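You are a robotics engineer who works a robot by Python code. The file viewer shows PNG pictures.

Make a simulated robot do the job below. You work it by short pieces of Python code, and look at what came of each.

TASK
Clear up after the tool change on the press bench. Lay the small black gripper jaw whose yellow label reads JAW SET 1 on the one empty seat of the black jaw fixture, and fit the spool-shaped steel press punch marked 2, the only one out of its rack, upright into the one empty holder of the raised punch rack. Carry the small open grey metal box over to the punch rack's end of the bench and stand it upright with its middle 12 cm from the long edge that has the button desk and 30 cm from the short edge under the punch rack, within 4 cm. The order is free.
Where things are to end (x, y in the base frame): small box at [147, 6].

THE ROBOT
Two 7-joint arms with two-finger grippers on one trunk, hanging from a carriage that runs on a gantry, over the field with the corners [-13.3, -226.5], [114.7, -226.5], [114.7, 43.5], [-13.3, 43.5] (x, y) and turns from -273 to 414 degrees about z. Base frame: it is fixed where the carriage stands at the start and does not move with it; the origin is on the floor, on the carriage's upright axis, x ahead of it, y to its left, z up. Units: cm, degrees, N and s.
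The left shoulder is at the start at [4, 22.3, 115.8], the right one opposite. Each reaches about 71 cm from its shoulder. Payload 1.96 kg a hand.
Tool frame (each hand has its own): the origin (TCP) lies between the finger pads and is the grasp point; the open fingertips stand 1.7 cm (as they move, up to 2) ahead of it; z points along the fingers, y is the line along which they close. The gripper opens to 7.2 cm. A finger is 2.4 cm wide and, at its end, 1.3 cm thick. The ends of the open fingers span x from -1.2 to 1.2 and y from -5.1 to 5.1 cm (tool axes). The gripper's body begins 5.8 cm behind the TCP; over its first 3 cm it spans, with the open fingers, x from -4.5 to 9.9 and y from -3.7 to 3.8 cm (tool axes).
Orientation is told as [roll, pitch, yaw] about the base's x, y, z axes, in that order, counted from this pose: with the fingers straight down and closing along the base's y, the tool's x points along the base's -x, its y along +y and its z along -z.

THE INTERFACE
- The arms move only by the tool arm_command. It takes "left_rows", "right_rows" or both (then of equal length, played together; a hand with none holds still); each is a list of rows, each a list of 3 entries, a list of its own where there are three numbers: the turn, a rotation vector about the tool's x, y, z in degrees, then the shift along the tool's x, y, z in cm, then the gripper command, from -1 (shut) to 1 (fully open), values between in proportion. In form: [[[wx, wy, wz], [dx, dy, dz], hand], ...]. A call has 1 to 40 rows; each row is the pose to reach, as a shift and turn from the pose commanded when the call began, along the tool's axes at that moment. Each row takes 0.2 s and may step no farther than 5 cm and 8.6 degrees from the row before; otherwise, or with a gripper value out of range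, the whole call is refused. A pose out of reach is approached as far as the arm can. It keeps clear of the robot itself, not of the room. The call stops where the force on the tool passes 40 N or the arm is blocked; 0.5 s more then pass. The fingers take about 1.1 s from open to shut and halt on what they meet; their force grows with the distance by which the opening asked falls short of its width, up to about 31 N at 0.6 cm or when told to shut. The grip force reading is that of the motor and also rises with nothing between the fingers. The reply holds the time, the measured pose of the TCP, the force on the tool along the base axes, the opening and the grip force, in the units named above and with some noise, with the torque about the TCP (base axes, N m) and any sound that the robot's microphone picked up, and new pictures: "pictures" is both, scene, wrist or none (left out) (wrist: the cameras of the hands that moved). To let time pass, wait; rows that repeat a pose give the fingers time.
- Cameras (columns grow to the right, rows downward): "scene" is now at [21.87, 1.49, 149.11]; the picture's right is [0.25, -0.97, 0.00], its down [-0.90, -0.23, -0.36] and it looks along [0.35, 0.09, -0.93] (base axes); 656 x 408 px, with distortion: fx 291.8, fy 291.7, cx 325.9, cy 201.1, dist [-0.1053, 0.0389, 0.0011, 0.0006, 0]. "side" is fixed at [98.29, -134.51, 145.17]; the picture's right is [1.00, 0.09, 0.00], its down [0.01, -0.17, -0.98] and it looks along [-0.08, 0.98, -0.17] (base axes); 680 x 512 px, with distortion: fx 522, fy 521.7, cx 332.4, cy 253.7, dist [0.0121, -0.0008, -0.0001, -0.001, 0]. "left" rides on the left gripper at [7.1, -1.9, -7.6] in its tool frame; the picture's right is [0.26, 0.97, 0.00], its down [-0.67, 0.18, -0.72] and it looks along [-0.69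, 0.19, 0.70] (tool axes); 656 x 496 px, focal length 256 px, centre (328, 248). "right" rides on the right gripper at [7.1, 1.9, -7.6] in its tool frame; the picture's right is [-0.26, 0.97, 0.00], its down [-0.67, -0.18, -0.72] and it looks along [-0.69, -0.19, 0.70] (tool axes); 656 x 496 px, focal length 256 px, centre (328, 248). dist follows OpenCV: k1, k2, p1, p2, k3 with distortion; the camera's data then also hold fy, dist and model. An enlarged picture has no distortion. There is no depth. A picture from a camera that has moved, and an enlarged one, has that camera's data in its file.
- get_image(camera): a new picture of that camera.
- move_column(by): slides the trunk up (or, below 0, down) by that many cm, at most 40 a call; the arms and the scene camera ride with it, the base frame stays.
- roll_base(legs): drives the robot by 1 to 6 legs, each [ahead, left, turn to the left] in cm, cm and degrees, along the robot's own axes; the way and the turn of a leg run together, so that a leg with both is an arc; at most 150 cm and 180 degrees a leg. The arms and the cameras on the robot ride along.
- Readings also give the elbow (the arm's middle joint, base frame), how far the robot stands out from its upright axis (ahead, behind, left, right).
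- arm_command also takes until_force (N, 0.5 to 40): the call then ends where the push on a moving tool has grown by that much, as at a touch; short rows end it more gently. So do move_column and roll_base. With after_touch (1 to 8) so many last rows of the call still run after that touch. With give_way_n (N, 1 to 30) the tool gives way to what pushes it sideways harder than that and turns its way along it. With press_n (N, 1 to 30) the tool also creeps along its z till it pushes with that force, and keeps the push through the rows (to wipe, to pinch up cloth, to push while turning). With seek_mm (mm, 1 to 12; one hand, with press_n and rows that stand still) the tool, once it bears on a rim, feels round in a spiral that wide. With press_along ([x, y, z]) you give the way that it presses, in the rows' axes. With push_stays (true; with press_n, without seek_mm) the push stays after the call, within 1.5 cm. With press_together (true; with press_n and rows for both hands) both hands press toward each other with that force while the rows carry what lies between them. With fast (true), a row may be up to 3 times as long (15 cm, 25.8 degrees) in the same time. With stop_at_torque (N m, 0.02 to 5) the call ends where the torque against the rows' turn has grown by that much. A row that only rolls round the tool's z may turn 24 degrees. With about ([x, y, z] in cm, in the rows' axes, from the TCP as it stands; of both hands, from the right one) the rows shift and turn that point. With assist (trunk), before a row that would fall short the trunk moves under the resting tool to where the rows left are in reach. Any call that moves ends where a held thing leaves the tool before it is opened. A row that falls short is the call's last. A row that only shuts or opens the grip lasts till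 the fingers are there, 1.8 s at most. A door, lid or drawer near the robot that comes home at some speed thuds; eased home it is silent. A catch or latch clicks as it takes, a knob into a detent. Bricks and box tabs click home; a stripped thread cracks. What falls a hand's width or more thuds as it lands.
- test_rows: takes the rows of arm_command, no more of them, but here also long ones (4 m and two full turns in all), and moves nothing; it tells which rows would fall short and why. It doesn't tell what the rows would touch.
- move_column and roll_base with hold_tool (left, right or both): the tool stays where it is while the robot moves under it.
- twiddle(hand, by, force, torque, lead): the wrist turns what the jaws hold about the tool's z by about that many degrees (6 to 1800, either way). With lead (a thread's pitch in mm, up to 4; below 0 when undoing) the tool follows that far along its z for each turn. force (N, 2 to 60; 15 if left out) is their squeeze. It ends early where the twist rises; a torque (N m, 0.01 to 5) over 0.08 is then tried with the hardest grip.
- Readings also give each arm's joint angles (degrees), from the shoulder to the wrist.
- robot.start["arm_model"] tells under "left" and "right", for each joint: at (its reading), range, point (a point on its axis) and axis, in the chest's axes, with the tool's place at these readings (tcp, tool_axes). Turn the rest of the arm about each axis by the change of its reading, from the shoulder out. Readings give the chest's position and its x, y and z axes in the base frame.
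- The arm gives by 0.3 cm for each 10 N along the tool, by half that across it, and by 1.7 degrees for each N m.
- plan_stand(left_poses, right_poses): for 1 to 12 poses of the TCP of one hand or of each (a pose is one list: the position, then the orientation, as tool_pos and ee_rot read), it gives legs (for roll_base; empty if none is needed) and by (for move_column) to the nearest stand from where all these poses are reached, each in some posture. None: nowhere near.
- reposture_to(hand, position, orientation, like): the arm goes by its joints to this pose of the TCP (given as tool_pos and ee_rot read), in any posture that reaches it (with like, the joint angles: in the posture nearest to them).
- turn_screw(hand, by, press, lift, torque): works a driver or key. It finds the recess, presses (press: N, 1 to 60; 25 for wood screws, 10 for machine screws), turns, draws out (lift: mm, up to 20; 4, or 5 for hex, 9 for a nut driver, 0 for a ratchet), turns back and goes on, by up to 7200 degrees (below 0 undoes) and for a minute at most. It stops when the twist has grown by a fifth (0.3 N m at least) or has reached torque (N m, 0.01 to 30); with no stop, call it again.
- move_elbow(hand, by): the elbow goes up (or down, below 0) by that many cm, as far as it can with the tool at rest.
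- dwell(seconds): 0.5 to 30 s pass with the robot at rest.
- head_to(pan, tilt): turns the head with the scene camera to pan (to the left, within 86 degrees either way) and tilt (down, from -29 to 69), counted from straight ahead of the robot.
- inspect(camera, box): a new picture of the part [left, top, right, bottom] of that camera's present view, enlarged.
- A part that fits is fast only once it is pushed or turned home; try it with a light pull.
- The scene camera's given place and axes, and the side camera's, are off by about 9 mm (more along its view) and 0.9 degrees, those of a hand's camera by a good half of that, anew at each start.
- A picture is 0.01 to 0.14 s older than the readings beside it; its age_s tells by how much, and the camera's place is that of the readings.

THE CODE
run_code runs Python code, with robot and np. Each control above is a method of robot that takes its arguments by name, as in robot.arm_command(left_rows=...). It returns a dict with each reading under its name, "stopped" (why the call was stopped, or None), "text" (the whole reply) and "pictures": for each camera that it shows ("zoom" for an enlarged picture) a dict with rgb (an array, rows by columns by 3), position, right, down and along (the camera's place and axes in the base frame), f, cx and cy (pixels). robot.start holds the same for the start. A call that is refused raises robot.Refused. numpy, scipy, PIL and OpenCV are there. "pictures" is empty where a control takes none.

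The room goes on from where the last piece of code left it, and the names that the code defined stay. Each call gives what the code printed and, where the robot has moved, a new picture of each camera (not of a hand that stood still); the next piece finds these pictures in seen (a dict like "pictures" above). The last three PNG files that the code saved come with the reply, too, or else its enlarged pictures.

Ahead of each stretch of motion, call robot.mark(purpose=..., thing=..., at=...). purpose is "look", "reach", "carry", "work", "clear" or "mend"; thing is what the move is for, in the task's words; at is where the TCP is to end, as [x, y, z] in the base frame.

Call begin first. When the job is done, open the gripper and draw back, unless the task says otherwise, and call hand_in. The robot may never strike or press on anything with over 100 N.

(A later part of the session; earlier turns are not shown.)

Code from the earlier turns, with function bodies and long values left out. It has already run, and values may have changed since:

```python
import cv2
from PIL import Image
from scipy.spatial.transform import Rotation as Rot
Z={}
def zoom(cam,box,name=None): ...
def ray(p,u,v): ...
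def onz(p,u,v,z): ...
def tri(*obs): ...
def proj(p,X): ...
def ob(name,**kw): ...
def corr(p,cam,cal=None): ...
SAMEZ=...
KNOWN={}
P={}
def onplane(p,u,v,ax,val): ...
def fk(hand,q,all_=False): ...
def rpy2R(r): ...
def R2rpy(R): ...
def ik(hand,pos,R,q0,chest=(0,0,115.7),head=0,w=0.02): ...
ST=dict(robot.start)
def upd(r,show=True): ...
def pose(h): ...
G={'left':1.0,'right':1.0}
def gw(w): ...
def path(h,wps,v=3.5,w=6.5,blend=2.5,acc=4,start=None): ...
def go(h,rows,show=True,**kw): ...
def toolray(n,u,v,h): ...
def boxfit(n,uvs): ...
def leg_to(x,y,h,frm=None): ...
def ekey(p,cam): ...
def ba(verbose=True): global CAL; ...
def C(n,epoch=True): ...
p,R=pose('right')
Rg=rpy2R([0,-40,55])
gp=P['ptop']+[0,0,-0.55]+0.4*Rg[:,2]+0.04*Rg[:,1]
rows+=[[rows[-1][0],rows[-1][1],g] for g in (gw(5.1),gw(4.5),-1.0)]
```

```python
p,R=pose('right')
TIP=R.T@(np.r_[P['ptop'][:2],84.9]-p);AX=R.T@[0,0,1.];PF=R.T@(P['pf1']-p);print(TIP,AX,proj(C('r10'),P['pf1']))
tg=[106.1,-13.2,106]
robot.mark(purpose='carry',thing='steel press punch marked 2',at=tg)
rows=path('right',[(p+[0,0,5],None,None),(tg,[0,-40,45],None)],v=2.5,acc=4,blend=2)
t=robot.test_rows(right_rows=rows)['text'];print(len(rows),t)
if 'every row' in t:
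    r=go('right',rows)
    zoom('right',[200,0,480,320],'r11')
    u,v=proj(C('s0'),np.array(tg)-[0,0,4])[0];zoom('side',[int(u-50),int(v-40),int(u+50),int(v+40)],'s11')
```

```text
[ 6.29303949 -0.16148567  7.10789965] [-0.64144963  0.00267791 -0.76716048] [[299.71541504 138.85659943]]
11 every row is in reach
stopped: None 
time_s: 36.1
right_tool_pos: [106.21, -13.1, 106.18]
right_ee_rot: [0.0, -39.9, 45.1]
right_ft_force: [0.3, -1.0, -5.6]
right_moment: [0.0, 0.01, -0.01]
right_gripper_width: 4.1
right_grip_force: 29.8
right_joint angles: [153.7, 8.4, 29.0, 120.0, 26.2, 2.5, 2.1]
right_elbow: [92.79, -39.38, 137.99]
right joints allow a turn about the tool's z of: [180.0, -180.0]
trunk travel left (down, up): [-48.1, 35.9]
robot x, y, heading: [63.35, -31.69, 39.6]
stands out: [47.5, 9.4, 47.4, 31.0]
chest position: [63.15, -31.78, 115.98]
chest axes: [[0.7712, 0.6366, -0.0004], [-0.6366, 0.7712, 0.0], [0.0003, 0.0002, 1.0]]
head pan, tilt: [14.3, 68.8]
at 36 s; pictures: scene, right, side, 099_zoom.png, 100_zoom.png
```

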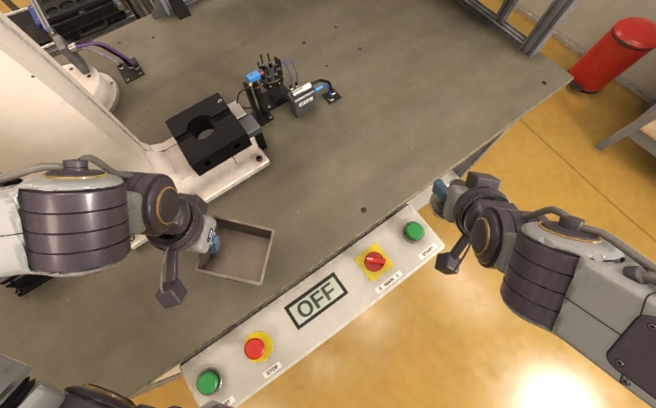

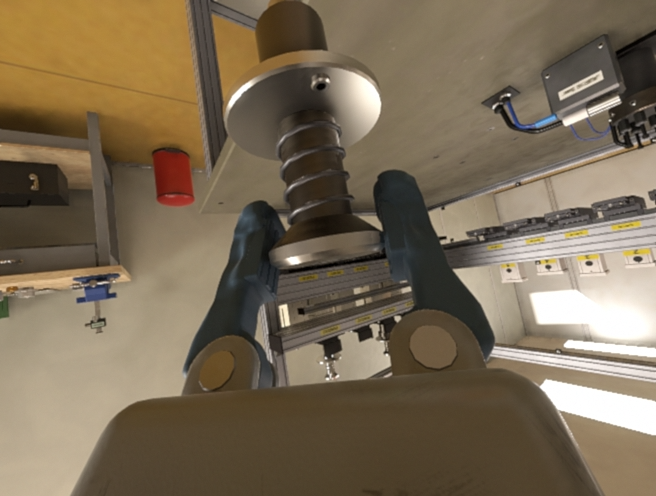

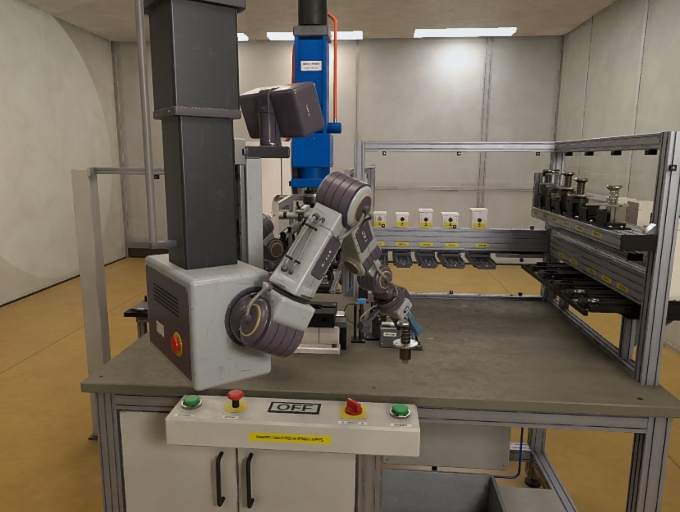

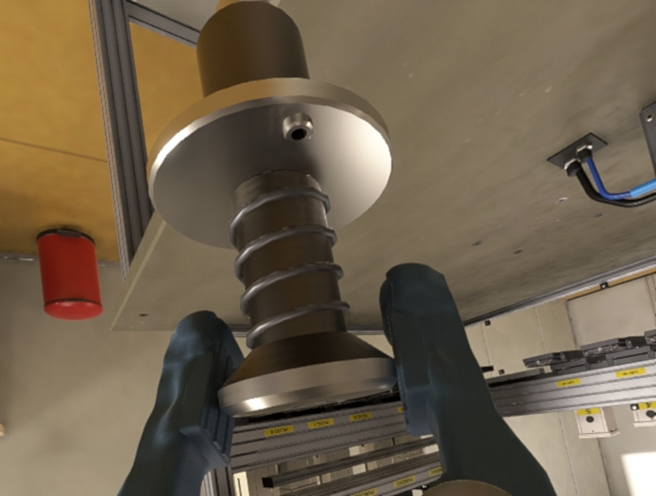

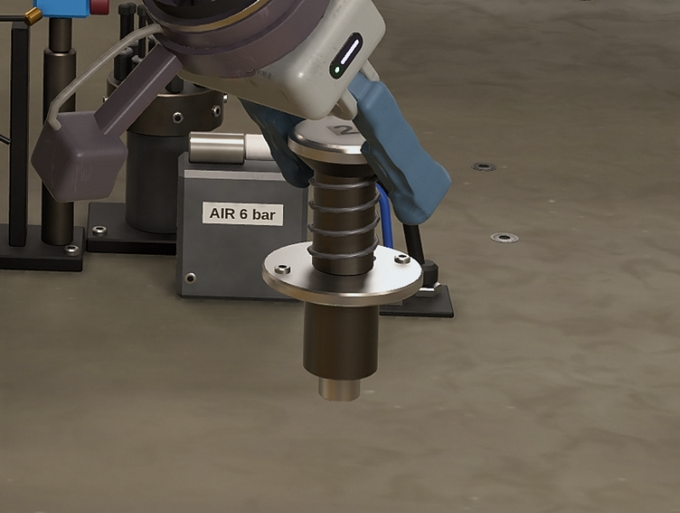

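```python
def cur(): return (*ST['chest position'][:2],np.degrees(np.arctan2(ST['chest axes'][0][1],ST['chest axes'][0][0])))
def sim(legs,pts):
    x,y,h=cur();out=[]
    for a,l,t in legs:
        for i in range(50):
            hh=np.radians(h+t/100);x+=(a*np.cos(hh)-l*np.sin(hh))/50;y+=(a*np.sin(hh)+l*np.cos(hh))/50;h+=t/50
            c,s=np.cos(np.radians(h)),np.sin(np.radians(h));out.append([[x+c*u-s*v,y+s*u+c*v] for u,v in pts])
    return np.array(out)
def dbox(q,b): return np.hypot(np.maximum(0,np.maximum(b[0]-q[...,0],q[...,0]-b[1])),np.maximum(0,np.maximum(b[2]-q[...,1],q[...,1]-b[3])))
legs=[leg_to(101,-36,27),leg_to(109.5,-13,15,frm=(101,-36,27))]
o=sim(legs,[(14.2,40),(27.6,23.3),(4,22.3),(45,-13)])
cl=dbox(o,(53,88,21,37)).min(0);print(legs,cl.round(1),o[-1].round(1),o[:,1,1].max())
if cl[0]>12:
    robot.mark(purpose='carry',thing='small open grey metal box',at=[146,10.7,90.2])
    r=upd(robot.roll_base(legs=legs))
```

```text
[[29.39, -24.34, -12.54], [16.21, 18.46, -12.0]] [12.4 17.3 22.6 39.2] [[112.9  29.3]
 [130.1  16.6]
 [107.6   9.6]
 [156.3 -13.9]] 16.649536673476288
time_s: 40.2
left_tool_pos: [130.79, 16.27, 103.95]
left_ee_rot: [-0.2, 0.2, 19.5]
left_ft_force: [0.7, -0.3, -3.3]
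left_moment: [0.15, 0.07, 0.01]
left_gripper_width: 0.43
left_grip_force: 28.9
left_joint angles: [153.4, 48.0, 47.2, 137.1, 67.9, -32.8, -5.2]
left_elbow: [113.56, 29.07, 131.54]
right_tool_pos: [157.18, -14.34, 106.2]
right_ee_rot: [-0.1, -39.9, 20.4]
right_ft_force: [-0.5, 0.1, -5.1]
right_moment: [-0.01, 0.0, 0.01]
right_gripper_width: 4.1
right_grip_force: 30.0
right_joint angles: [153.8, 8.4, 29.0, 119.9, 26.2, 2.4, 2.1]
right_elbow: [133.81, -32.48, 138.19]
trunk travel left (down, up): [-48.2, 35.8]
robot x, y, heading: [110.31, -13.54, 14.7]
stands out: [47.5, 9.4, 47.4, 31.0]
chest position: [110.25, -13.47, 115.88]
chest axes: [[0.9668, 0.2557, -0.0003], [-0.2557, 0.9668, 0.0001], [0.0003, 0.0, 1.0]]
head pan, tilt: [14.3, 68.8]
at 40 s; pictures: scene, right, left, side
```

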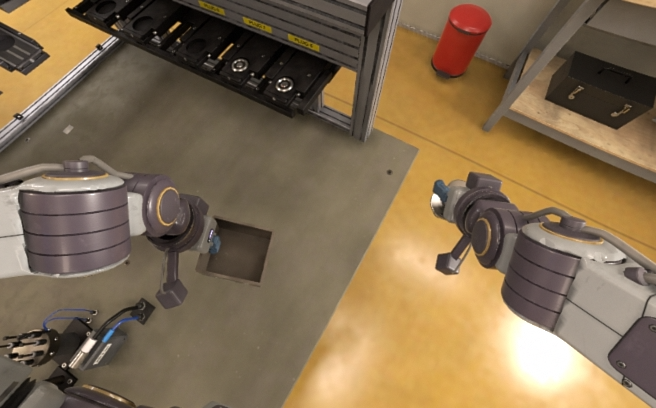

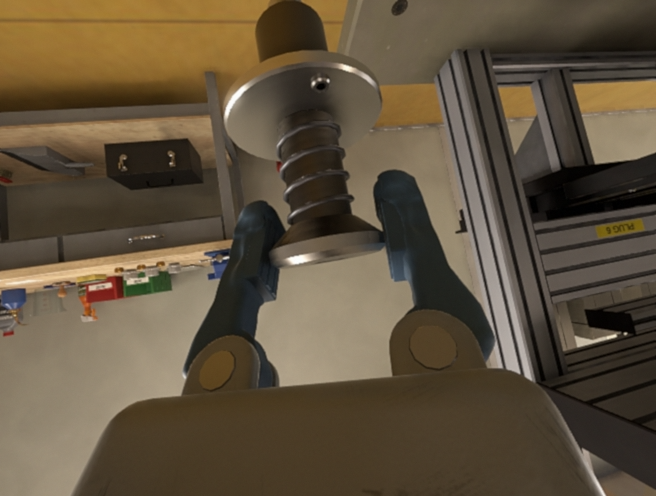

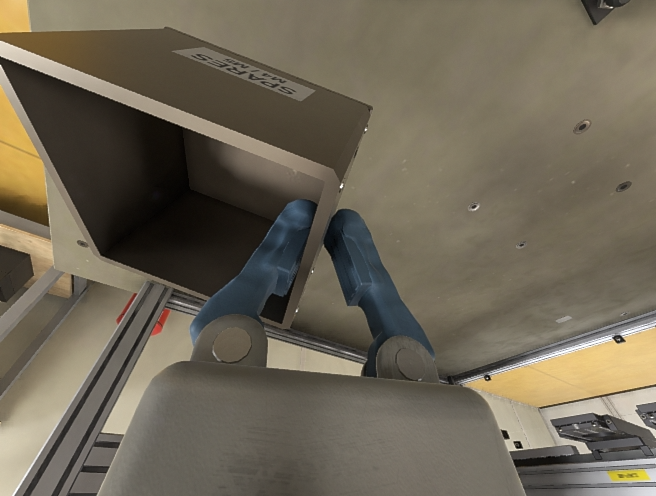

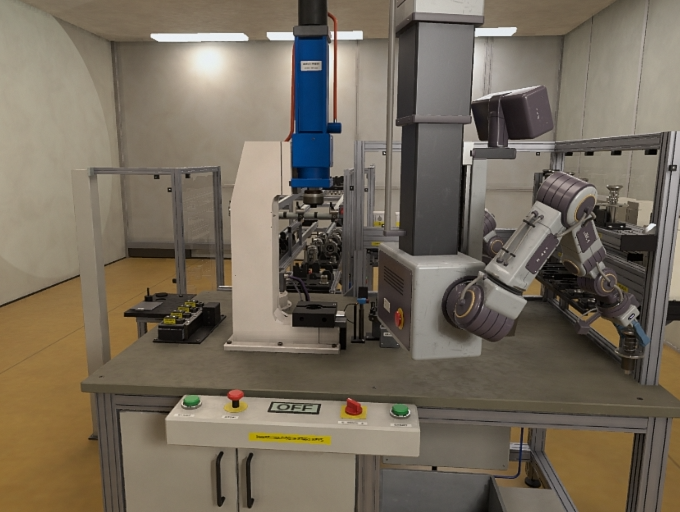

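```python
Z['c12']=seen['scene'];Z['l12']=seen['left'];Z['r12']=seen['right']
zoom('scene',[250,20,440,200],'c12z')
print('tray corner',tri((C('c12'),293,115),(C('s_rk'),408,486)))
print('corner',onz(C('c12'),418,149,84.9).round(1),'screw',onz(C('c12'),389,172,84.9).round(1))
bx,res=boxfit('l12',{'tRn':(342,176),'tRf':(289,330),'iLf':(103,258),'bRn':(372,106),'bLn':(165,27)});print(bx,res)
Rb=Rot.from_rotvec(np.radians(bx[:3])).as_matrix()
Rt=rpy2R([0,0,3])@Rb.T
tp=np.array([146.8,5.8,84.93])-Rt@(Rb@np.array([0.05,-4.8,5.2])+bx[3:]);print(tp,R2rpy(Rt))
rows=path('left',[(tp+[-2,0.5,8],Rt,None),(tp+[0,0,1.5],None,None)],v=3,acc=4,blend=3)
print(len(rows),robot.test_rows(left_rows=rows)['text'])
```

```text
tray corner (array([159.4 ,  18.09, 101.97]), [0.13, 0.13])
corner [176.3  -6.1  84.9] screw [166.7  -2.5  84.9]
[-13.65  -0.29  -0.45  -0.14  -0.46   0.22] [-0.  0.  1. -1. -1. -1.  1.  0. -1.  1.]
[146.4373489   11.08834719  90.23579197] [-13.65107912   0.23391099   2.51986051]
11 every row is in reach
at 40 s; pictures: scene, side, 104_zoom.png
```

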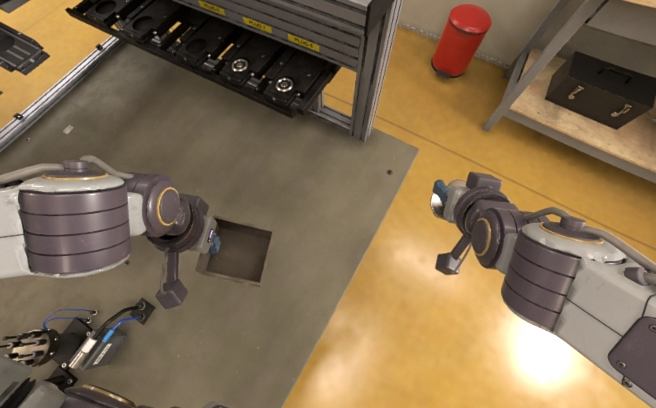

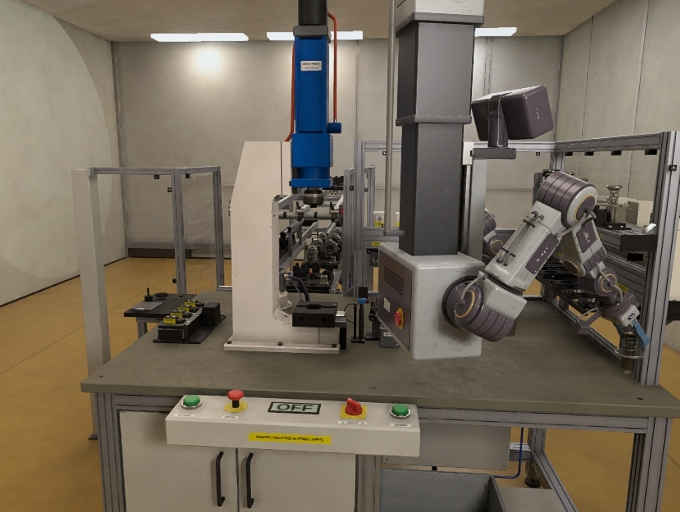

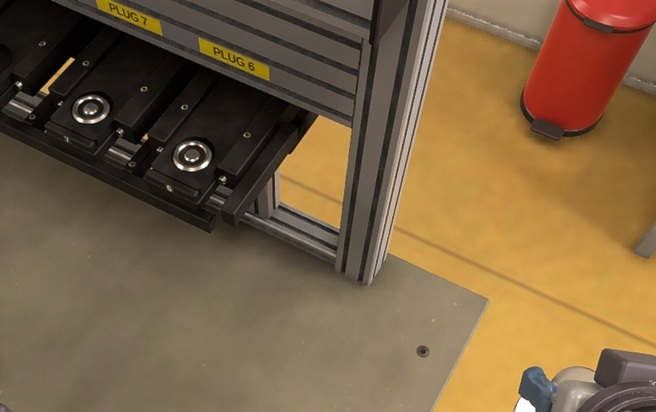

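```python
robot.mark(purpose='carry',thing='small open grey metal box',at=tp.tolist())
r=go('left',rows,show=False);print(r['stopped'],r['left_tool_pos'],r['left_ft_force'])
if r['stopped'] is None:
    p,R=pose('left')
    rows=path('left',[([p[0],p[1],tp[2]-0.8],None,None)],v=0.45,acc=2)
    r=go('left',rows,until_force=4.5)
    zoom('scene',[230,140,370,250],'c13')
```

```text
None [146.59, 11.14, 91.85] [0.3, 0.2, -3.8]
stopped: stopped in row 7 (left hand): the force on the tool changed by as much as was asked; the commanded pose now lies on the row's line, as far along as the tool got 
time_s: 44.6
left_tool_pos: [146.67, 11.06, 90.08]
left_ee_rot: [-13.8, 0.2, 2.6]
left_ft_force: [0.8, -0.2, -2.4]
left_moment: [0.11, 0.05, 0.03]
left_gripper_width: 0.43
left_grip_force: 29.4
left_joint angles: [114.1, 24.2, 43.4, 94.1, 40.0, -26.9, -29.8]
left_elbow: [128.99, 23.73, 124.03]
left joints allow a turn about the tool's z of: [190.0, -220.0]
trunk travel left (down, up): [-48.2, 35.8]
robot x, y, heading: [110.33, -13.49, 14.7]
stands out: [47.5, 9.4, 38.5, 31.0]
chest position: [110.25, -13.43, 115.86]
chest axes: [[0.9668, 0.2555, -0.0004], [-0.2555, 0.9668, 0.0], [0.0004, 0.0001, 1.0]]
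head pan, tilt: [14.3, 68.8]
stopped in row 7 (left hand): the force on the tool changed by as much as was asked; the commanded pose now lies on the row's line, as far along as the tool got
at 45 s; pictures: scene, left, side, 109_zoom.png
```

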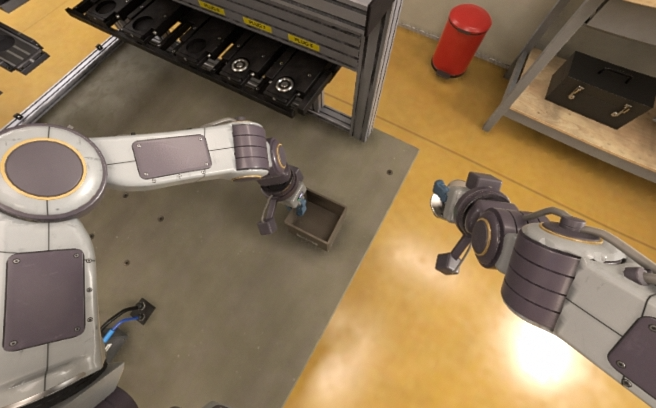

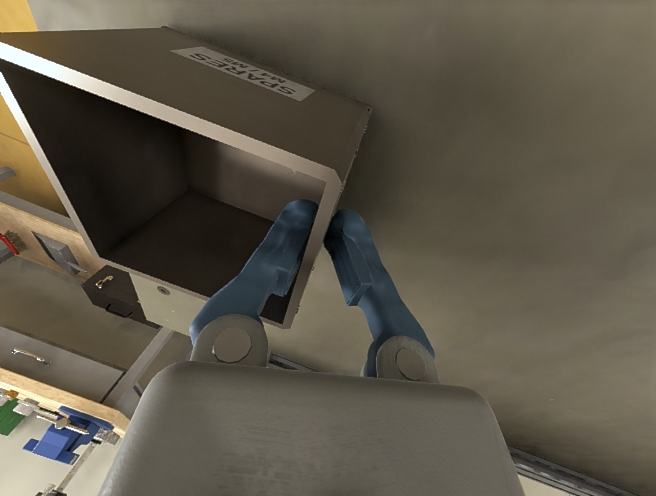

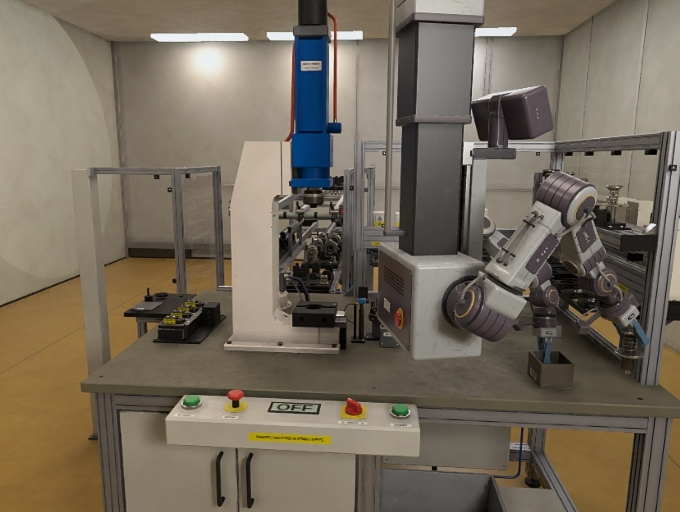

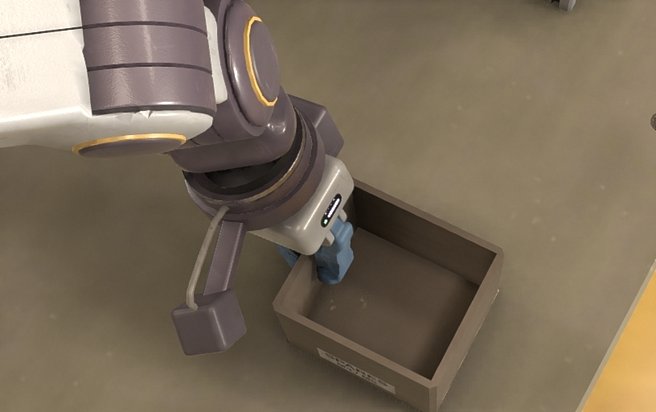

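```python
p,R=pose('left')
tg=[137,17.5,100]
robot.mark(purpose='clear',thing='small open grey metal box',at=tg)
g=gw(4.0);G['left']=g
rows=[[[0,0,0],[0,0,0],g]]+path('left',[(p+[0,0.5,7.5],None,None),(tg,[0,0,12],None)],v=3,acc=3,blend=1.5)
t=robot.test_rows(left_rows=rows)['text'];print(t)
if 'every row' in t:
    r=go('left',rows)
    zoom('scene',[260,130,440,270],'c14');zoom('side',[505,335,595,402],'s14')
    if r['stopped'] is None:
        robot.mark(purpose='carry',thing='steel press punch marked 2',at=[166.9,34.8,136.2])
        r=upd(robot.move_column(by=30))
```

```text
every row is in reach
stopped: None 
time_s: 47.8
left_tool_pos: [136.97, 17.49, 99.94]
left_ee_rot: [0.2, -0.2, 12.1]
left_ft_force: [-0.2, -0.3, -0.1]
left_moment: [0.02, -0.02, 0.02]
left_gripper_width: 4.0
left_grip_force: 0.1
left_joint angles: [142.0, 38.1, 40.5, 122.2, 59.3, -26.1, -19.0]
left_elbow: [119.31, 26.96, 131.69]
left joints allow a turn about the tool's z of: [160.0, -190.0]
trunk travel left (down, up): [-48.2, 35.8]
robot x, y, heading: [110.33, -13.49, 14.7]
stands out: [47.5, 9.4, 44.1, 31.0]
chest position: [110.26, -13.42, 115.89]
chest axes: [[0.9668, 0.2555, -0.0003], [-0.2555, 0.9668, 0.0001], [0.0003, 0.0, 1.0]]
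head pan, tilt: [14.3, 68.8]
time_s: 52.0
left_tool_pos: [137.0, 17.62, 129.84]
left_ee_rot: [0.3, 0.0, 12.0]
left_ft_force: [0.4, 0.7, 0.4]
left_moment: [0.0, -0.01, -0.01]
left_gripper_width: 4.0
left_grip_force: 0.1
left_joint angles: [141.8, 38.1, 40.5, 122.1, 59.4, -26.0, -19.1]
left_elbow: [119.28, 27.43, 161.63]
right_tool_pos: [157.12, -14.25, 136.17]
right_ee_rot: [-0.1, -39.9, 20.4]
right_ft_force: [-0.1, 0.3, -6.7]
right_moment: [-0.01, 0.01, 0.01]
right_gripper_width: 4.1
right_grip_force: 29.5
right_joint angles: [153.6, 8.3, 29.1, 120.1, 26.3, 2.7, 2.2]
right_elbow: [133.75, -32.68, 167.84]
trunk travel left (down, up): [-78.2, 5.8]
robot x, y, heading: [110.33, -13.49, 14.7]
stands out: [47.5, 9.4, 44.1, 31.0]
chest position: [110.34, -13.39, 145.88]
chest axes: [[0.9668, 0.2555, -0.0003], [-0.2555, 0.9668, 0.0001], [0.0003, 0.0, 1.0]]
head pan, tilt: [14.3, 68.8]
at 52 s; pictures: scene, right, left, side, 113_zoom.png, 114_zoom.png
```

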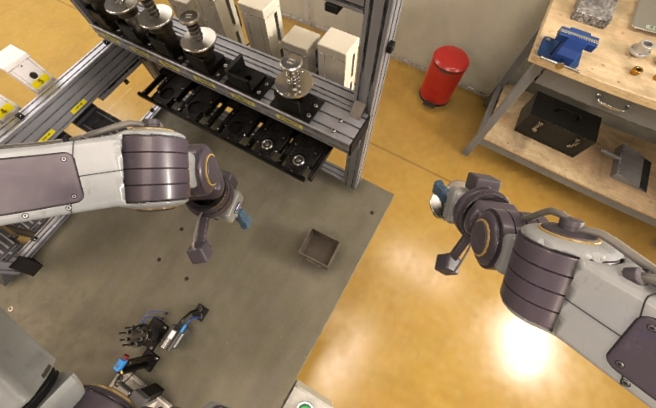

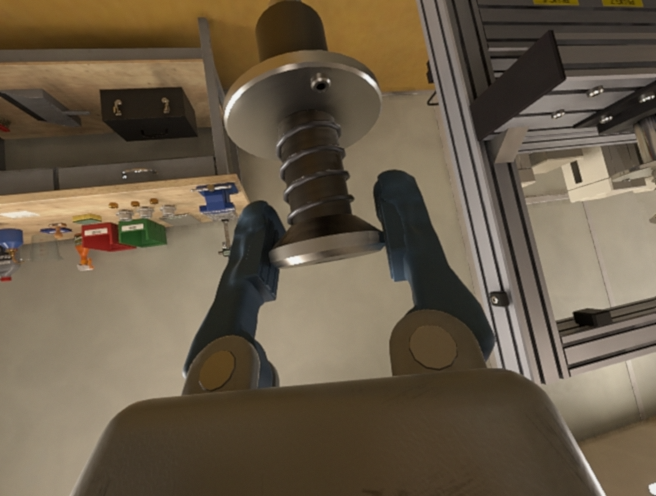

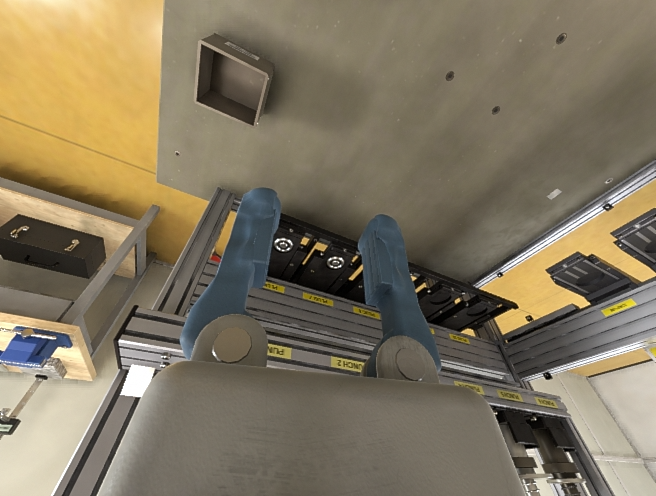

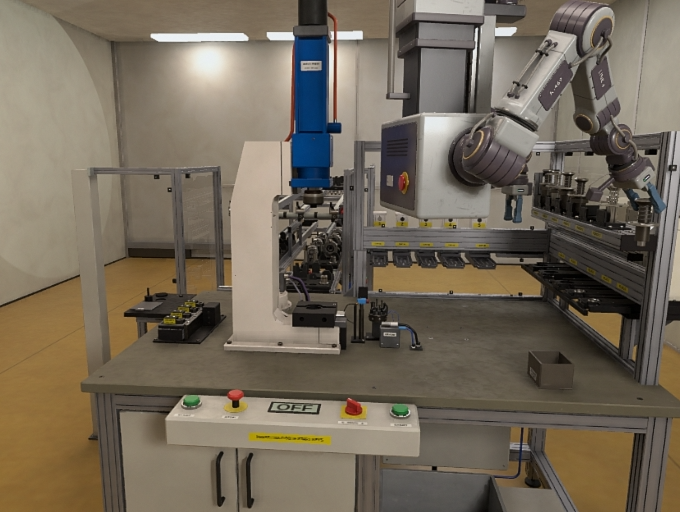

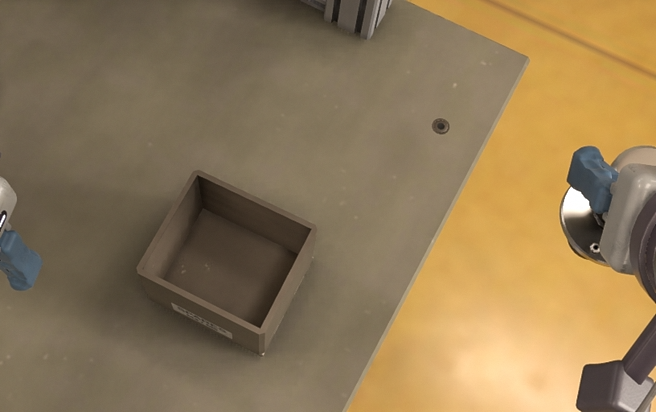

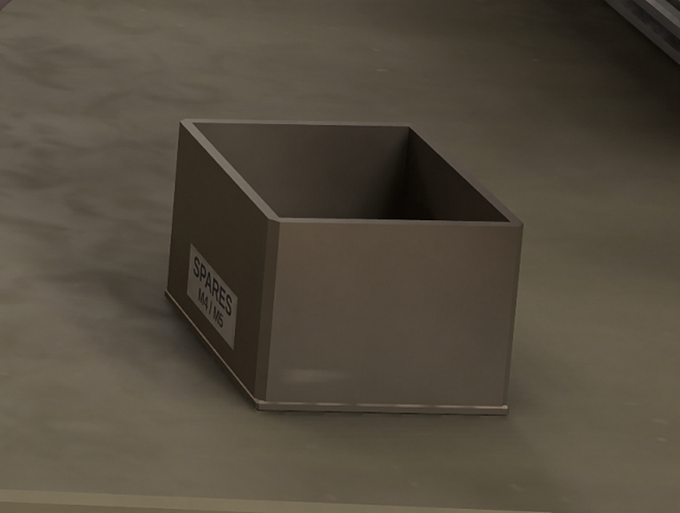

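```python
Z['c15']=seen['scene'];Z['l15']=seen['left'];Z['r15']=seen['right'];Z['s15']=seen['side']
cs=np.array([onz(C('c14'),*uv,92.05) for uv in [(196,170),(317,227),(263,333),(136,270)]]);print('box middle',cs.mean(0).round(1),'bench corner',onz(C('c14'),528,57,84.9).round(1))
zoom('scene',[200,40,300,105],'c15h');zoom('scene',[255,45,385,150],'c15g');zoom('right',[490,20,656,150],'r15h')
print('chest back', onplane(C('s15'),381,200,1,-3), onplane(C('s15'),418,215,1,-28))
```

```text
box middle [146.8   6.   92. ] bench corner [176.5  -6.3  84.9]
chest back [ 99.54  -3.   135.22] [106.88 -28.   134.24]
at 52 s; pictures: 117_zoom.png, 118_zoom.png, 119_zoom.png
```

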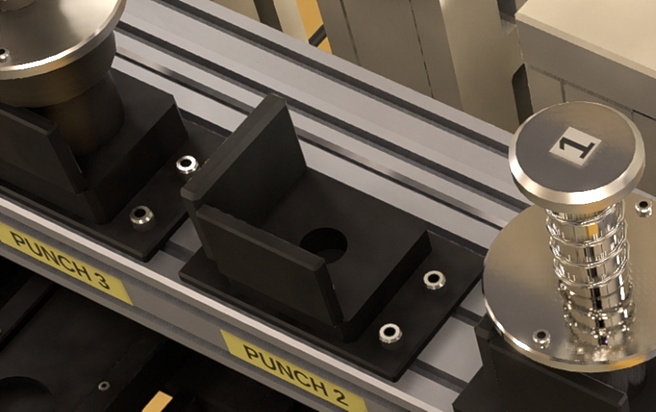

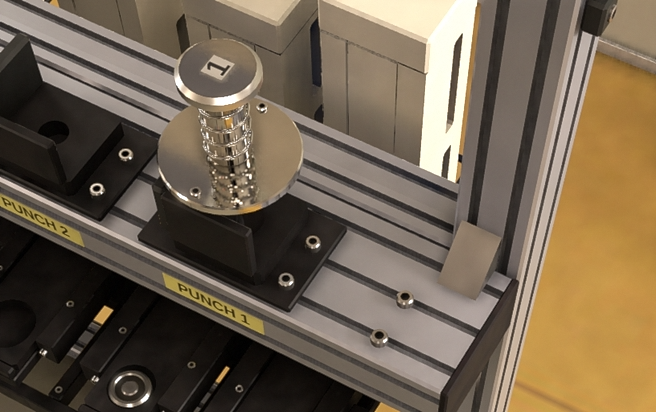

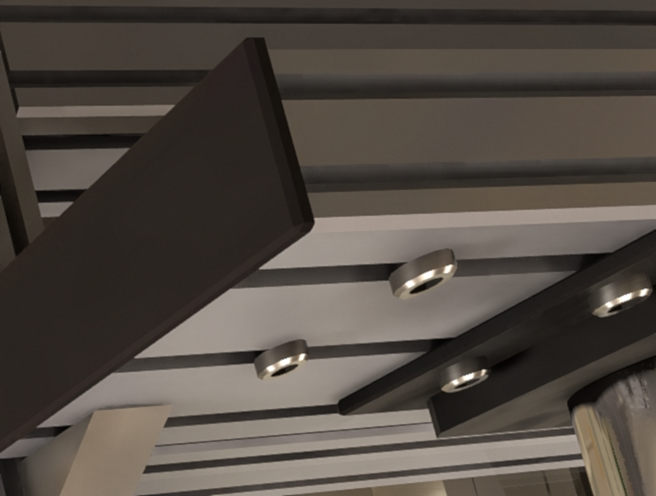

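```python
ob('sh1',c15g=(379,337),s_rack=(487,479.5),r15h=(427,284.5));ob('sh2',c15g=(404.5,297),s_rack=(578.5,480.5),r15h=(284,369.5))
ob('h1a',c15g=(286.5,279.5),s_rack=(420,441),r15h=(625,304.5));ob('h1b',c15g=(312.5,241.5),s_rack=(508.5,442.5),r15h=(467,383.5))
ob('h2a',c15h=(390,332),s_rack=(274,398));ob('h2b',c15h=(433.5,279))
ob('h3a',c15h=(141,214.5),s_rack=(158.5,364.5))
ob('p1top',c15h=(575.5,146),s_rack=(455.5,121.5))
ob('hole',c15h=(323.5,246),s_rack=(282,370.5))
ob('tb_screw3',c14=(440.5,126.5),r12=(400,7),l15=(177.5,153.5))
SAMEZ+= [['sh1','sh2'],['h1a','h1b','h2a','h3a']]
ba(['sh1','sh2','h1a','h1b','h2a','h3a','p1top','hole','lab2','tb_screw3','ptop'])
def bright(n,fn,pts=None,gam=0.5,crop=None,k=1):
    im=(255*(Z[n]['rgb']/255.)**gam).astype(np.uint8);off=np.zeros(2)
    if crop: im=im[crop[1]:crop[3],crop[0]:crop[2]];off=np.array(crop[:2])
    im=cv2.resize(np.ascontiguousarray(im),None,fx=k,fy=k,interpolation=cv2.INTER_CUBIC)
    if pts is not None:
        for u,v in (proj(C(n),pts)-off)*k: cv2.circle(im,(int(round(u)),int(round(v))),1,(255,0,0),-1)
    Image.fromarray(im).save(fn)
def circ(c,r,n=24): return np.array([np.array(c)+r*np.array([np.cos(a),np.sin(a),0]) for a in np.linspace(0,2*np.pi,n,endpoint=False)])
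bright('c15h','a.png',circ(P['hole'],0.95),crop=(160,80,500,390),k=2);bright('s_rack','b.png',circ(P['hole'],0.95,8),crop=(140,250,380,440),k=3)
print('walls',tri((C('c15h'),320,265),(C('s_rack'),240,300)),tri((C('c15h'),274,95),(C('s_rack'),333,280)),tri((C('c15h'),187,195),(C('s_rack'),186,279)))
```

```text
ptop [101.16  -2.49  95.33] [0.08 0.1  0.09] [0.03 0.03 0.04 0.01 0.02 0.01]
tb_screw3 [166.77  -2.56  84.93] [0.11 0.13 0.1 ] [0.01 0.03 0.   0.01 0.01]
lab2 [162.21  34.8  123.97] [0.2  0.39 0.13] [0.01 0.04]
sh1 [163.53  11.39 126.47] [0.12 0.19 0.12] [0.01 0.02 0.01]
sh2 [166.58  11.43 126.46] [0.13 0.19 0.12] [0.01 0.02 0.01]
h1a [163.93  17.65 127.  ] [0.12 0.2  0.12] [0.02 0.01 0.01]
h1b [166.98  17.7  126.99] [0.13 0.2  0.12] [0.02 0.01 0.01]
h2a [163.95  30.66 127.  ] [0.14 0.24 0.12] [0.01 0.02]
h3a [163.88  42.51 127.  ] [0.15 0.29 0.12] [0. 0.]
p1top [165.93  22.   138.09] [0.15 0.21 0.13] [0.01 0.03]
hole [165.74  34.83 127.62] [0.16 0.26 0.14] [0.01 0.04]
[[-0.33 -0.31 -0.64 -0.78 -0.76  1.7 ]
 [-0.32 -0.   -0.25  0.34 -0.33 -0.04]
 [ 0.04  0.08 -0.16  0.16 -0.24 -0.47]
 [ 0.04  0.42 -0.17 -0.11  0.15  0.56]] rms 0.041
walls (array([162.87,  32.02, 130.66]), [0.02, 0.02]) (array([168.64,  38.08, 130.94]), [0.07, 0.07]) (array([162.97,  37.94, 130.95]), [0.01, 0.01])
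at 52 s; pictures: a.png, b.png
```

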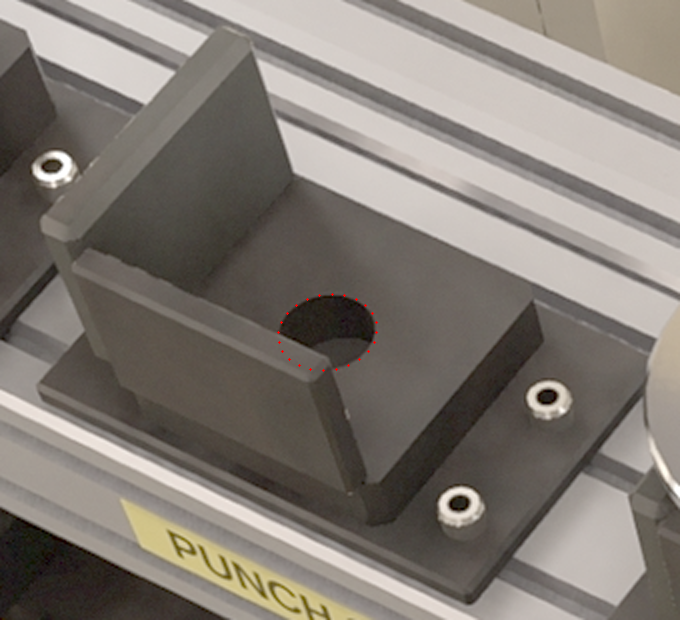

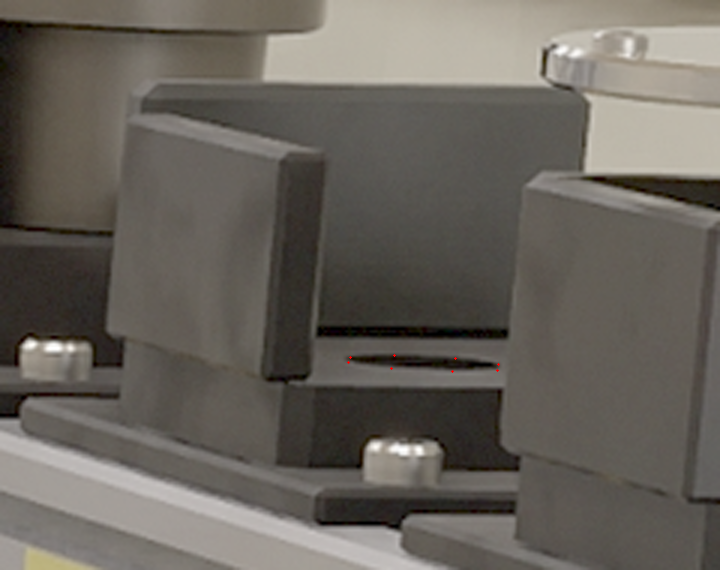

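```python
a=onz(C('c15'),25,268,85).round(0);b=onz(C('c12'),60,82,85).round(0);c=onz(C('l15'),560,232,85).round(0);d=onz(C('l15'),548,272,104).round(0)
print('bracket',a,'back rail',b,c,'cap tray',d)
lg=leg_to(107.5,30,14.8);o=sim([lg],[(19.1,37.2),(33.7,23.1),(45,-12.8),(-9.4,14)]);print(lg,o[-1].round(1))
```

```text
bracket [92. 89. 85.] back rail [146.  95.  85.] [142.  94.  85.] cap tray [146.  74. 104.]
[8.34, 42.68, -0.0] [[116.5  70.8]
 [134.2  60.9]
 [154.3  29.1]
 [ 94.8  41.1]]
at 52 s; pictures: none, as the robot has not moved
```

```python
robot.mark(purpose='carry',thing='steel press punch marked 2',at=[165.9,35.0,135.9])
r=upd(robot.roll_base(legs=[lg]))
p=robot.get_image(camera='scene')['pictures']['scene'];Z['c16']=p
u,v=proj(C('c16'),P['hole'])[0];zoom('scene',[int(u-55),int(v-35),int(u+55),int(v+50)],'c16h')
zoom('right',[120,0,520,300],'r16');zoom('side',[525,165,635,248],'s16')
```

```text
time_s: 54.7
left_tool_pos: [133.7, 60.46, 129.89]
left_ee_rot: [0.3, -0.1, 12.8]
left_ft_force: [0.0, 0.2, 0.0]
left_moment: [0.04, 0.01, -0.01]
left_gripper_width: 4.0
left_grip_force: 0.0
left_joint angles: [141.9, 38.0, 40.6, 122.0, 59.4, -26.2, -19.1]
left_elbow: [115.54, 69.74, 161.56]
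right_tool_pos: [154.11, 28.71, 136.19]
right_ee_rot: [0.0, -39.9, 21.1]
right_ft_force: [-0.6, 0.5, -6.5]
right_moment: [0.01, -0.01, -0.01]
right_gripper_width: 4.1
right_grip_force: 30.3
right_joint angles: [153.8, 8.4, 29.1, 120.1, 26.3, 2.5, 2.2]
right_elbow: [130.91, 9.91, 167.88]
trunk travel left (down, up): [-78.2, 5.8]
robot x, y, heading: [107.51, 29.29, 15.1]
stands out: [47.5, 9.4, 44.1, 31.0]
chest position: [107.22, 29.21, 145.97]
chest axes: [[0.9634, 0.2681, -0.0003], [-0.2681, 0.9634, 0.0001], [0.0003, 0.0, 1.0]]
head pan, tilt: [14.3, 68.8]
at 55 s; pictures: scene, right, left, side, 122_zoom.png, 123_zoom.png, 124_zoom.png
```

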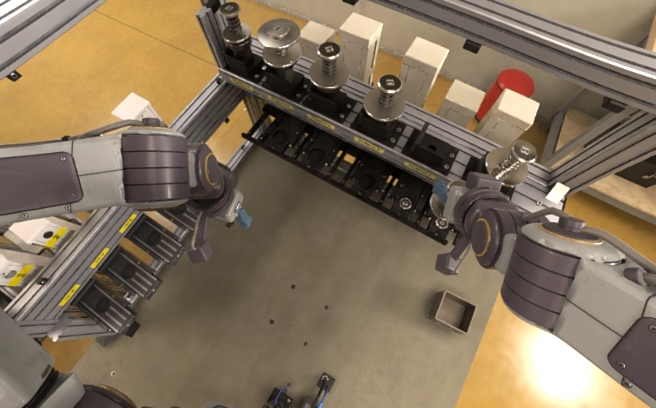

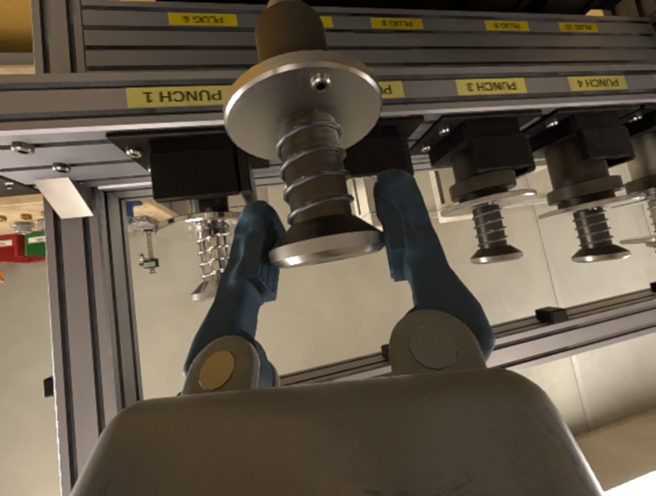

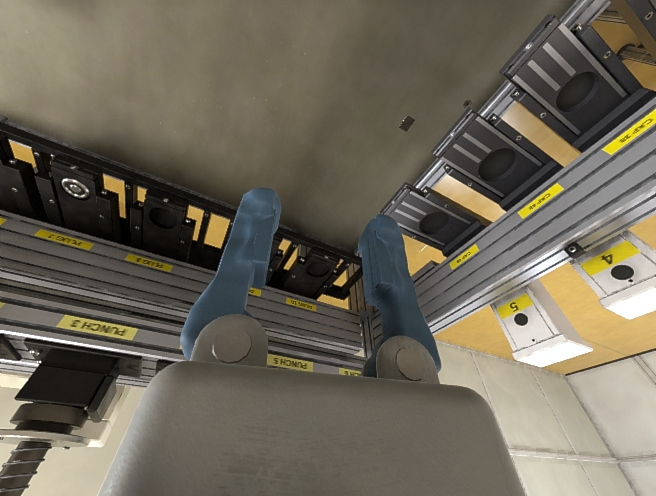

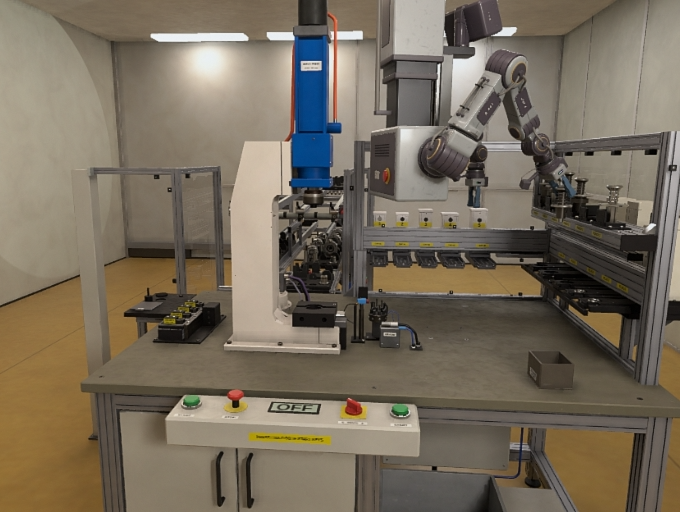

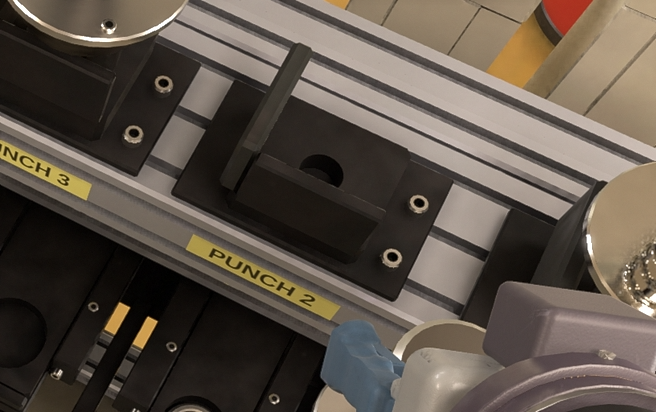

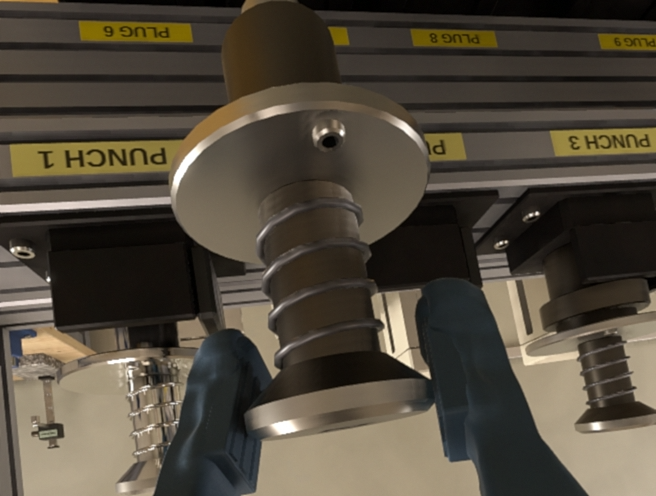

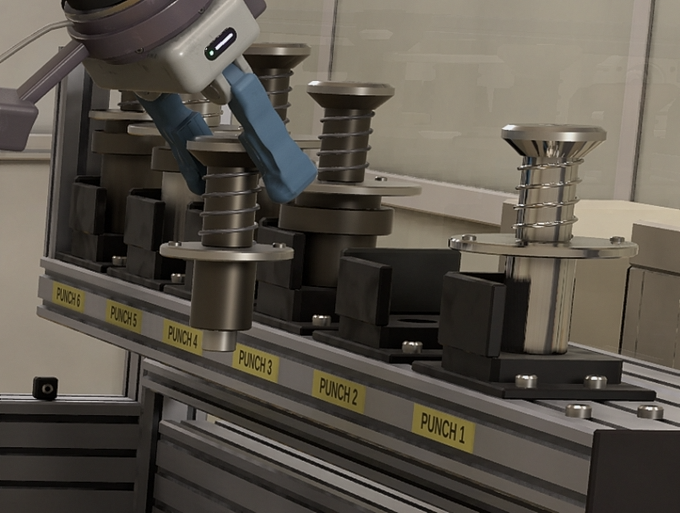

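```python
Z['r16w']=seen['right'];Z['l16w']=seen['left']
zoom('right',[400,60,560,180],'r16a');zoom('right',[0,80,160,200],'r16b')
ob('h2a',c16h=(392.5,257));ob('h2b',c16h=(419,203));ob('h3a',c16h=(133,133.5),r16=(533,214.5));ob('h3b',c16h=(163,83.5),r16=(503.5,245),c15h=(186,163.5))
ob('h1a',r16=(23,251));ob('lab2',c16h=(264.5,277));ob('hole',c16h=(321.5,172))
ob('lab3',r16w=(491.5,86.5),l16w=(98,327.5));ob('lab4',r16w=(598,83.5));ob('plug8',r16=(455,38),l16w=(149.5,262.5))
SAMEZ[-1]+=['h2b','h3b']
p,R=pose('right');KNOWN['ptip16']=(p+R@TIP,0.1);ob('ptip16',s16=(218.5,348.5))
print('tip pred',p+R@TIP,proj(C('s16'),p+R@TIP),proj(C('s16'),p+R@PF))
ba(['sh1','h1a','h2a','h2b','h3a','h3b','p1top','hole','lab2','lab3','lab4','plug8','ptip16','ptop'])
bright('c16h','a.png',circ(P['hole'],0.95),crop=(160,30,480,310),k=2)
Rh=rpy2R([0,-40,21]);H=P['hole'].copy();tcp=lambda dz:H+[0,0,dz]-Rh@TIP
rows=path('right',[([157.5,30.7,tcp(6)[2]],Rh,None),(tcp(6),None,None),(tcp(1.0),None,None)],v=2,acc=4,blend=1.5)
tips=np.array([p+R@np.array(q[1])+Rh@TIP for q in rows]);print(tips.round(1));print(robot.test_rows(right_rows=rows)['text'])
```

```text
tip pred [153.91769136  28.46270348 126.70039922] [[217.42674042 351.31932714]] [[174.05435431 242.82127181]]
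ptop [101.14  -2.46  95.3 ] [0.07 0.1  0.08] [0.03 0.04 0.03 0.01 0.02 0.01]
lab2 [162.19  34.89 123.96] [0.09 0.12 0.09] [0.02 0.07 0.01]
lab3 [162.21  46.87 123.98] [0.09 0.12 0.09] [0.01 0.05 0.01 0.01]
lab4 [162.29  58.95 123.97] [0.11 0.17 0.09] [0.04 0.11 0.  ]
plug8 [171.15  45.42 108.15] [0.1  0.13 0.1 ] [0.02 0.05 0.01 0.  ]
sh1 [163.51  11.48 126.42] [0.08 0.12 0.09] [0.02 0.03 0.01]
h1a [163.91  17.75 126.94] [0.08 0.11 0.08] [0.03 0.01 0.01 0.01]
h2a [163.94  30.8  126.94] [0.09 0.12 0.09] [0.02 0.02 0.01]
h2b [166.93  30.8  126.94] [0.09 0.12 0.09] [0.02 0.01]
h3a [163.9   42.81 126.89] [0.09 0.12 0.09] [0.03 0.07 0.03 0.06]
p1top [165.92  22.1  138.05] [0.1  0.13 0.1 ] [0.01 0.03]
hole [165.76  35.01 127.57] [0.09 0.12 0.1 ] [0.03 0.04 0.01]
h3b [166.91  42.82 126.95] [0.1  0.12 0.09] [0.03 0.04 0.02]
ptip16 [153.92  28.47 126.77] [0.08 0.1  0.08] [0.03]
[[-0.25 -0.41 -0.62 -0.72 -0.65  1.75]
 [-0.3  -0.02 -0.25  0.35 -0.23  0.03]
 [ 0.05  0.13 -0.14  0.17 -0.26 -0.44]
 [ 0.06  0.47 -0.22 -0.07  0.15  0.61]] rms 0.041
[[154.1  28.6 127. ]
 [154.4  28.8 127.7]
 [155.   29.1 128.9]
 [155.8  29.6 130.5]
 [156.7  30.1 132.1]
 [157.8  30.7 133.2]
 [159.4  31.6 133.5]
 [161.1  32.5 133.6]
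 [162.9  33.4 133.6]
 [164.5  34.3 133.4]
 [165.5  34.9 132.6]
 [165.7  35.  131.1]
 [165.8  35.  129.8]
 [165.8  35.  128.9]
 [165.8  35.  128.6]]
every row is in reach
at 55 s; pictures: scene, side, a.png
```

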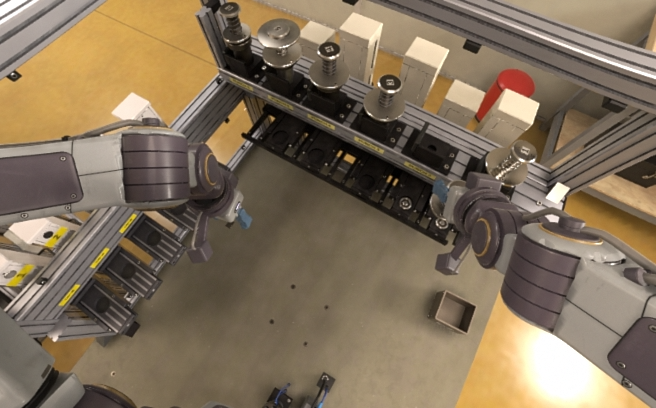

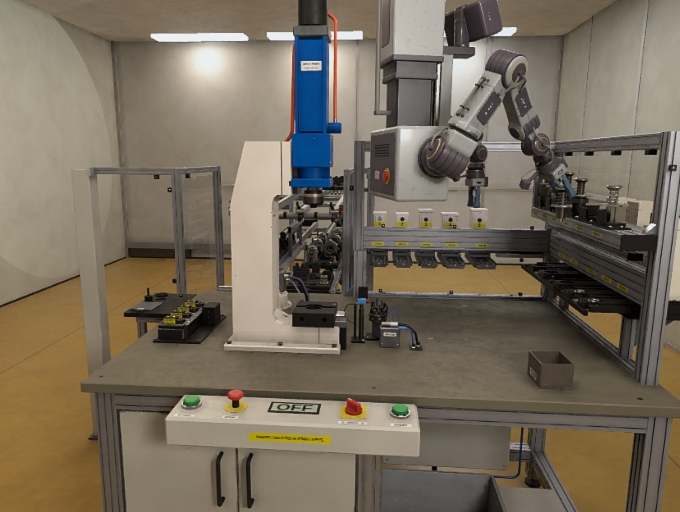

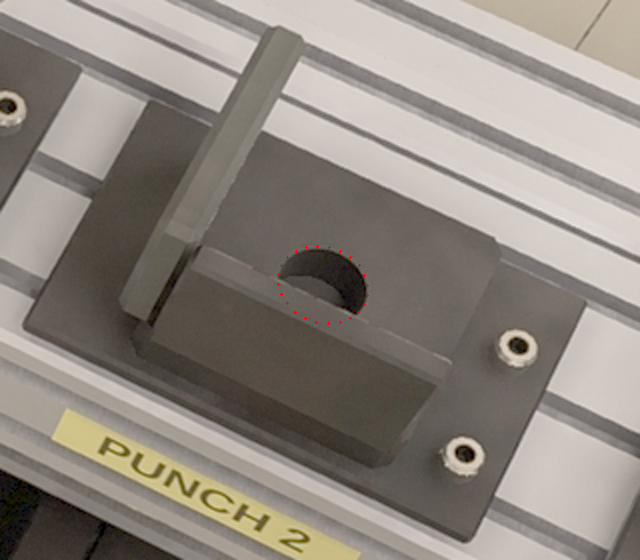

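```python
robot.mark(purpose='carry',thing='steel press punch marked 2',at=tcp(-1.2).tolist())
r=go('right',rows)
p,R=pose('right');print('tip',p+R@TIP,'axis',R@AX)
zoom('side',[565,170,635,235],'s17');zoom('right',[120,0,520,300],'r17')
u,v=proj(C('c16'),P['hole'])[0];zoom('scene',[int(u-55),int(v-35),int(u+55),int(v+50)],'c17h')
bright('s17','a.png',np.r_[circ(P['hole'],0.95,8),circ(p+R@TIP,0.75,8)],crop=(140,200,420,440),k=3)
bright('r17','b.png',np.r_[circ(P['hole'],0.95,12),[P[k] for k in('h2a','h2b','h3a','h3b','lab2')]],k=1)
bright('c17h','c.png',None,k=1)
```

```text
stopped: None 
time_s: 58.0
right_tool_pos: [165.89, 35.41, 138.2]
right_ee_rot: [-0.1, -39.9, 21.1]
right_ft_force: [1.5, 0.3, -5.6]
right_moment: [0.04, -0.05, -0.01]
right_gripper_width: 4.1
right_grip_force: 30.3
right_joint angles: [134.9, -2.5, 25.9, 76.9, 23.1, -17.1, -6.6]
right_elbow: [135.84, 16.56, 162.53]
right joints allow a turn about the tool's z of: [240.0, -120.0]
trunk travel left (down, up): [-78.2, 5.8]
robot x, y, heading: [107.51, 29.34, 15.2]
stands out: [60.6, 9.4, 44.1, 27.9]
chest position: [107.21, 29.26, 145.97]
chest axes: [[0.9634, 0.2681, -0.0004], [-0.2681, 0.9634, 0.0001], [0.0004, 0.0, 1.0]]
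head pan, tilt: [14.3, 68.8]
tip [165.7019821   35.15106226 128.71062375] axis [-0.00143976  0.00374996  0.99999193]
at 58 s; pictures: scene, right, side, a.png, b.png, c.png
```

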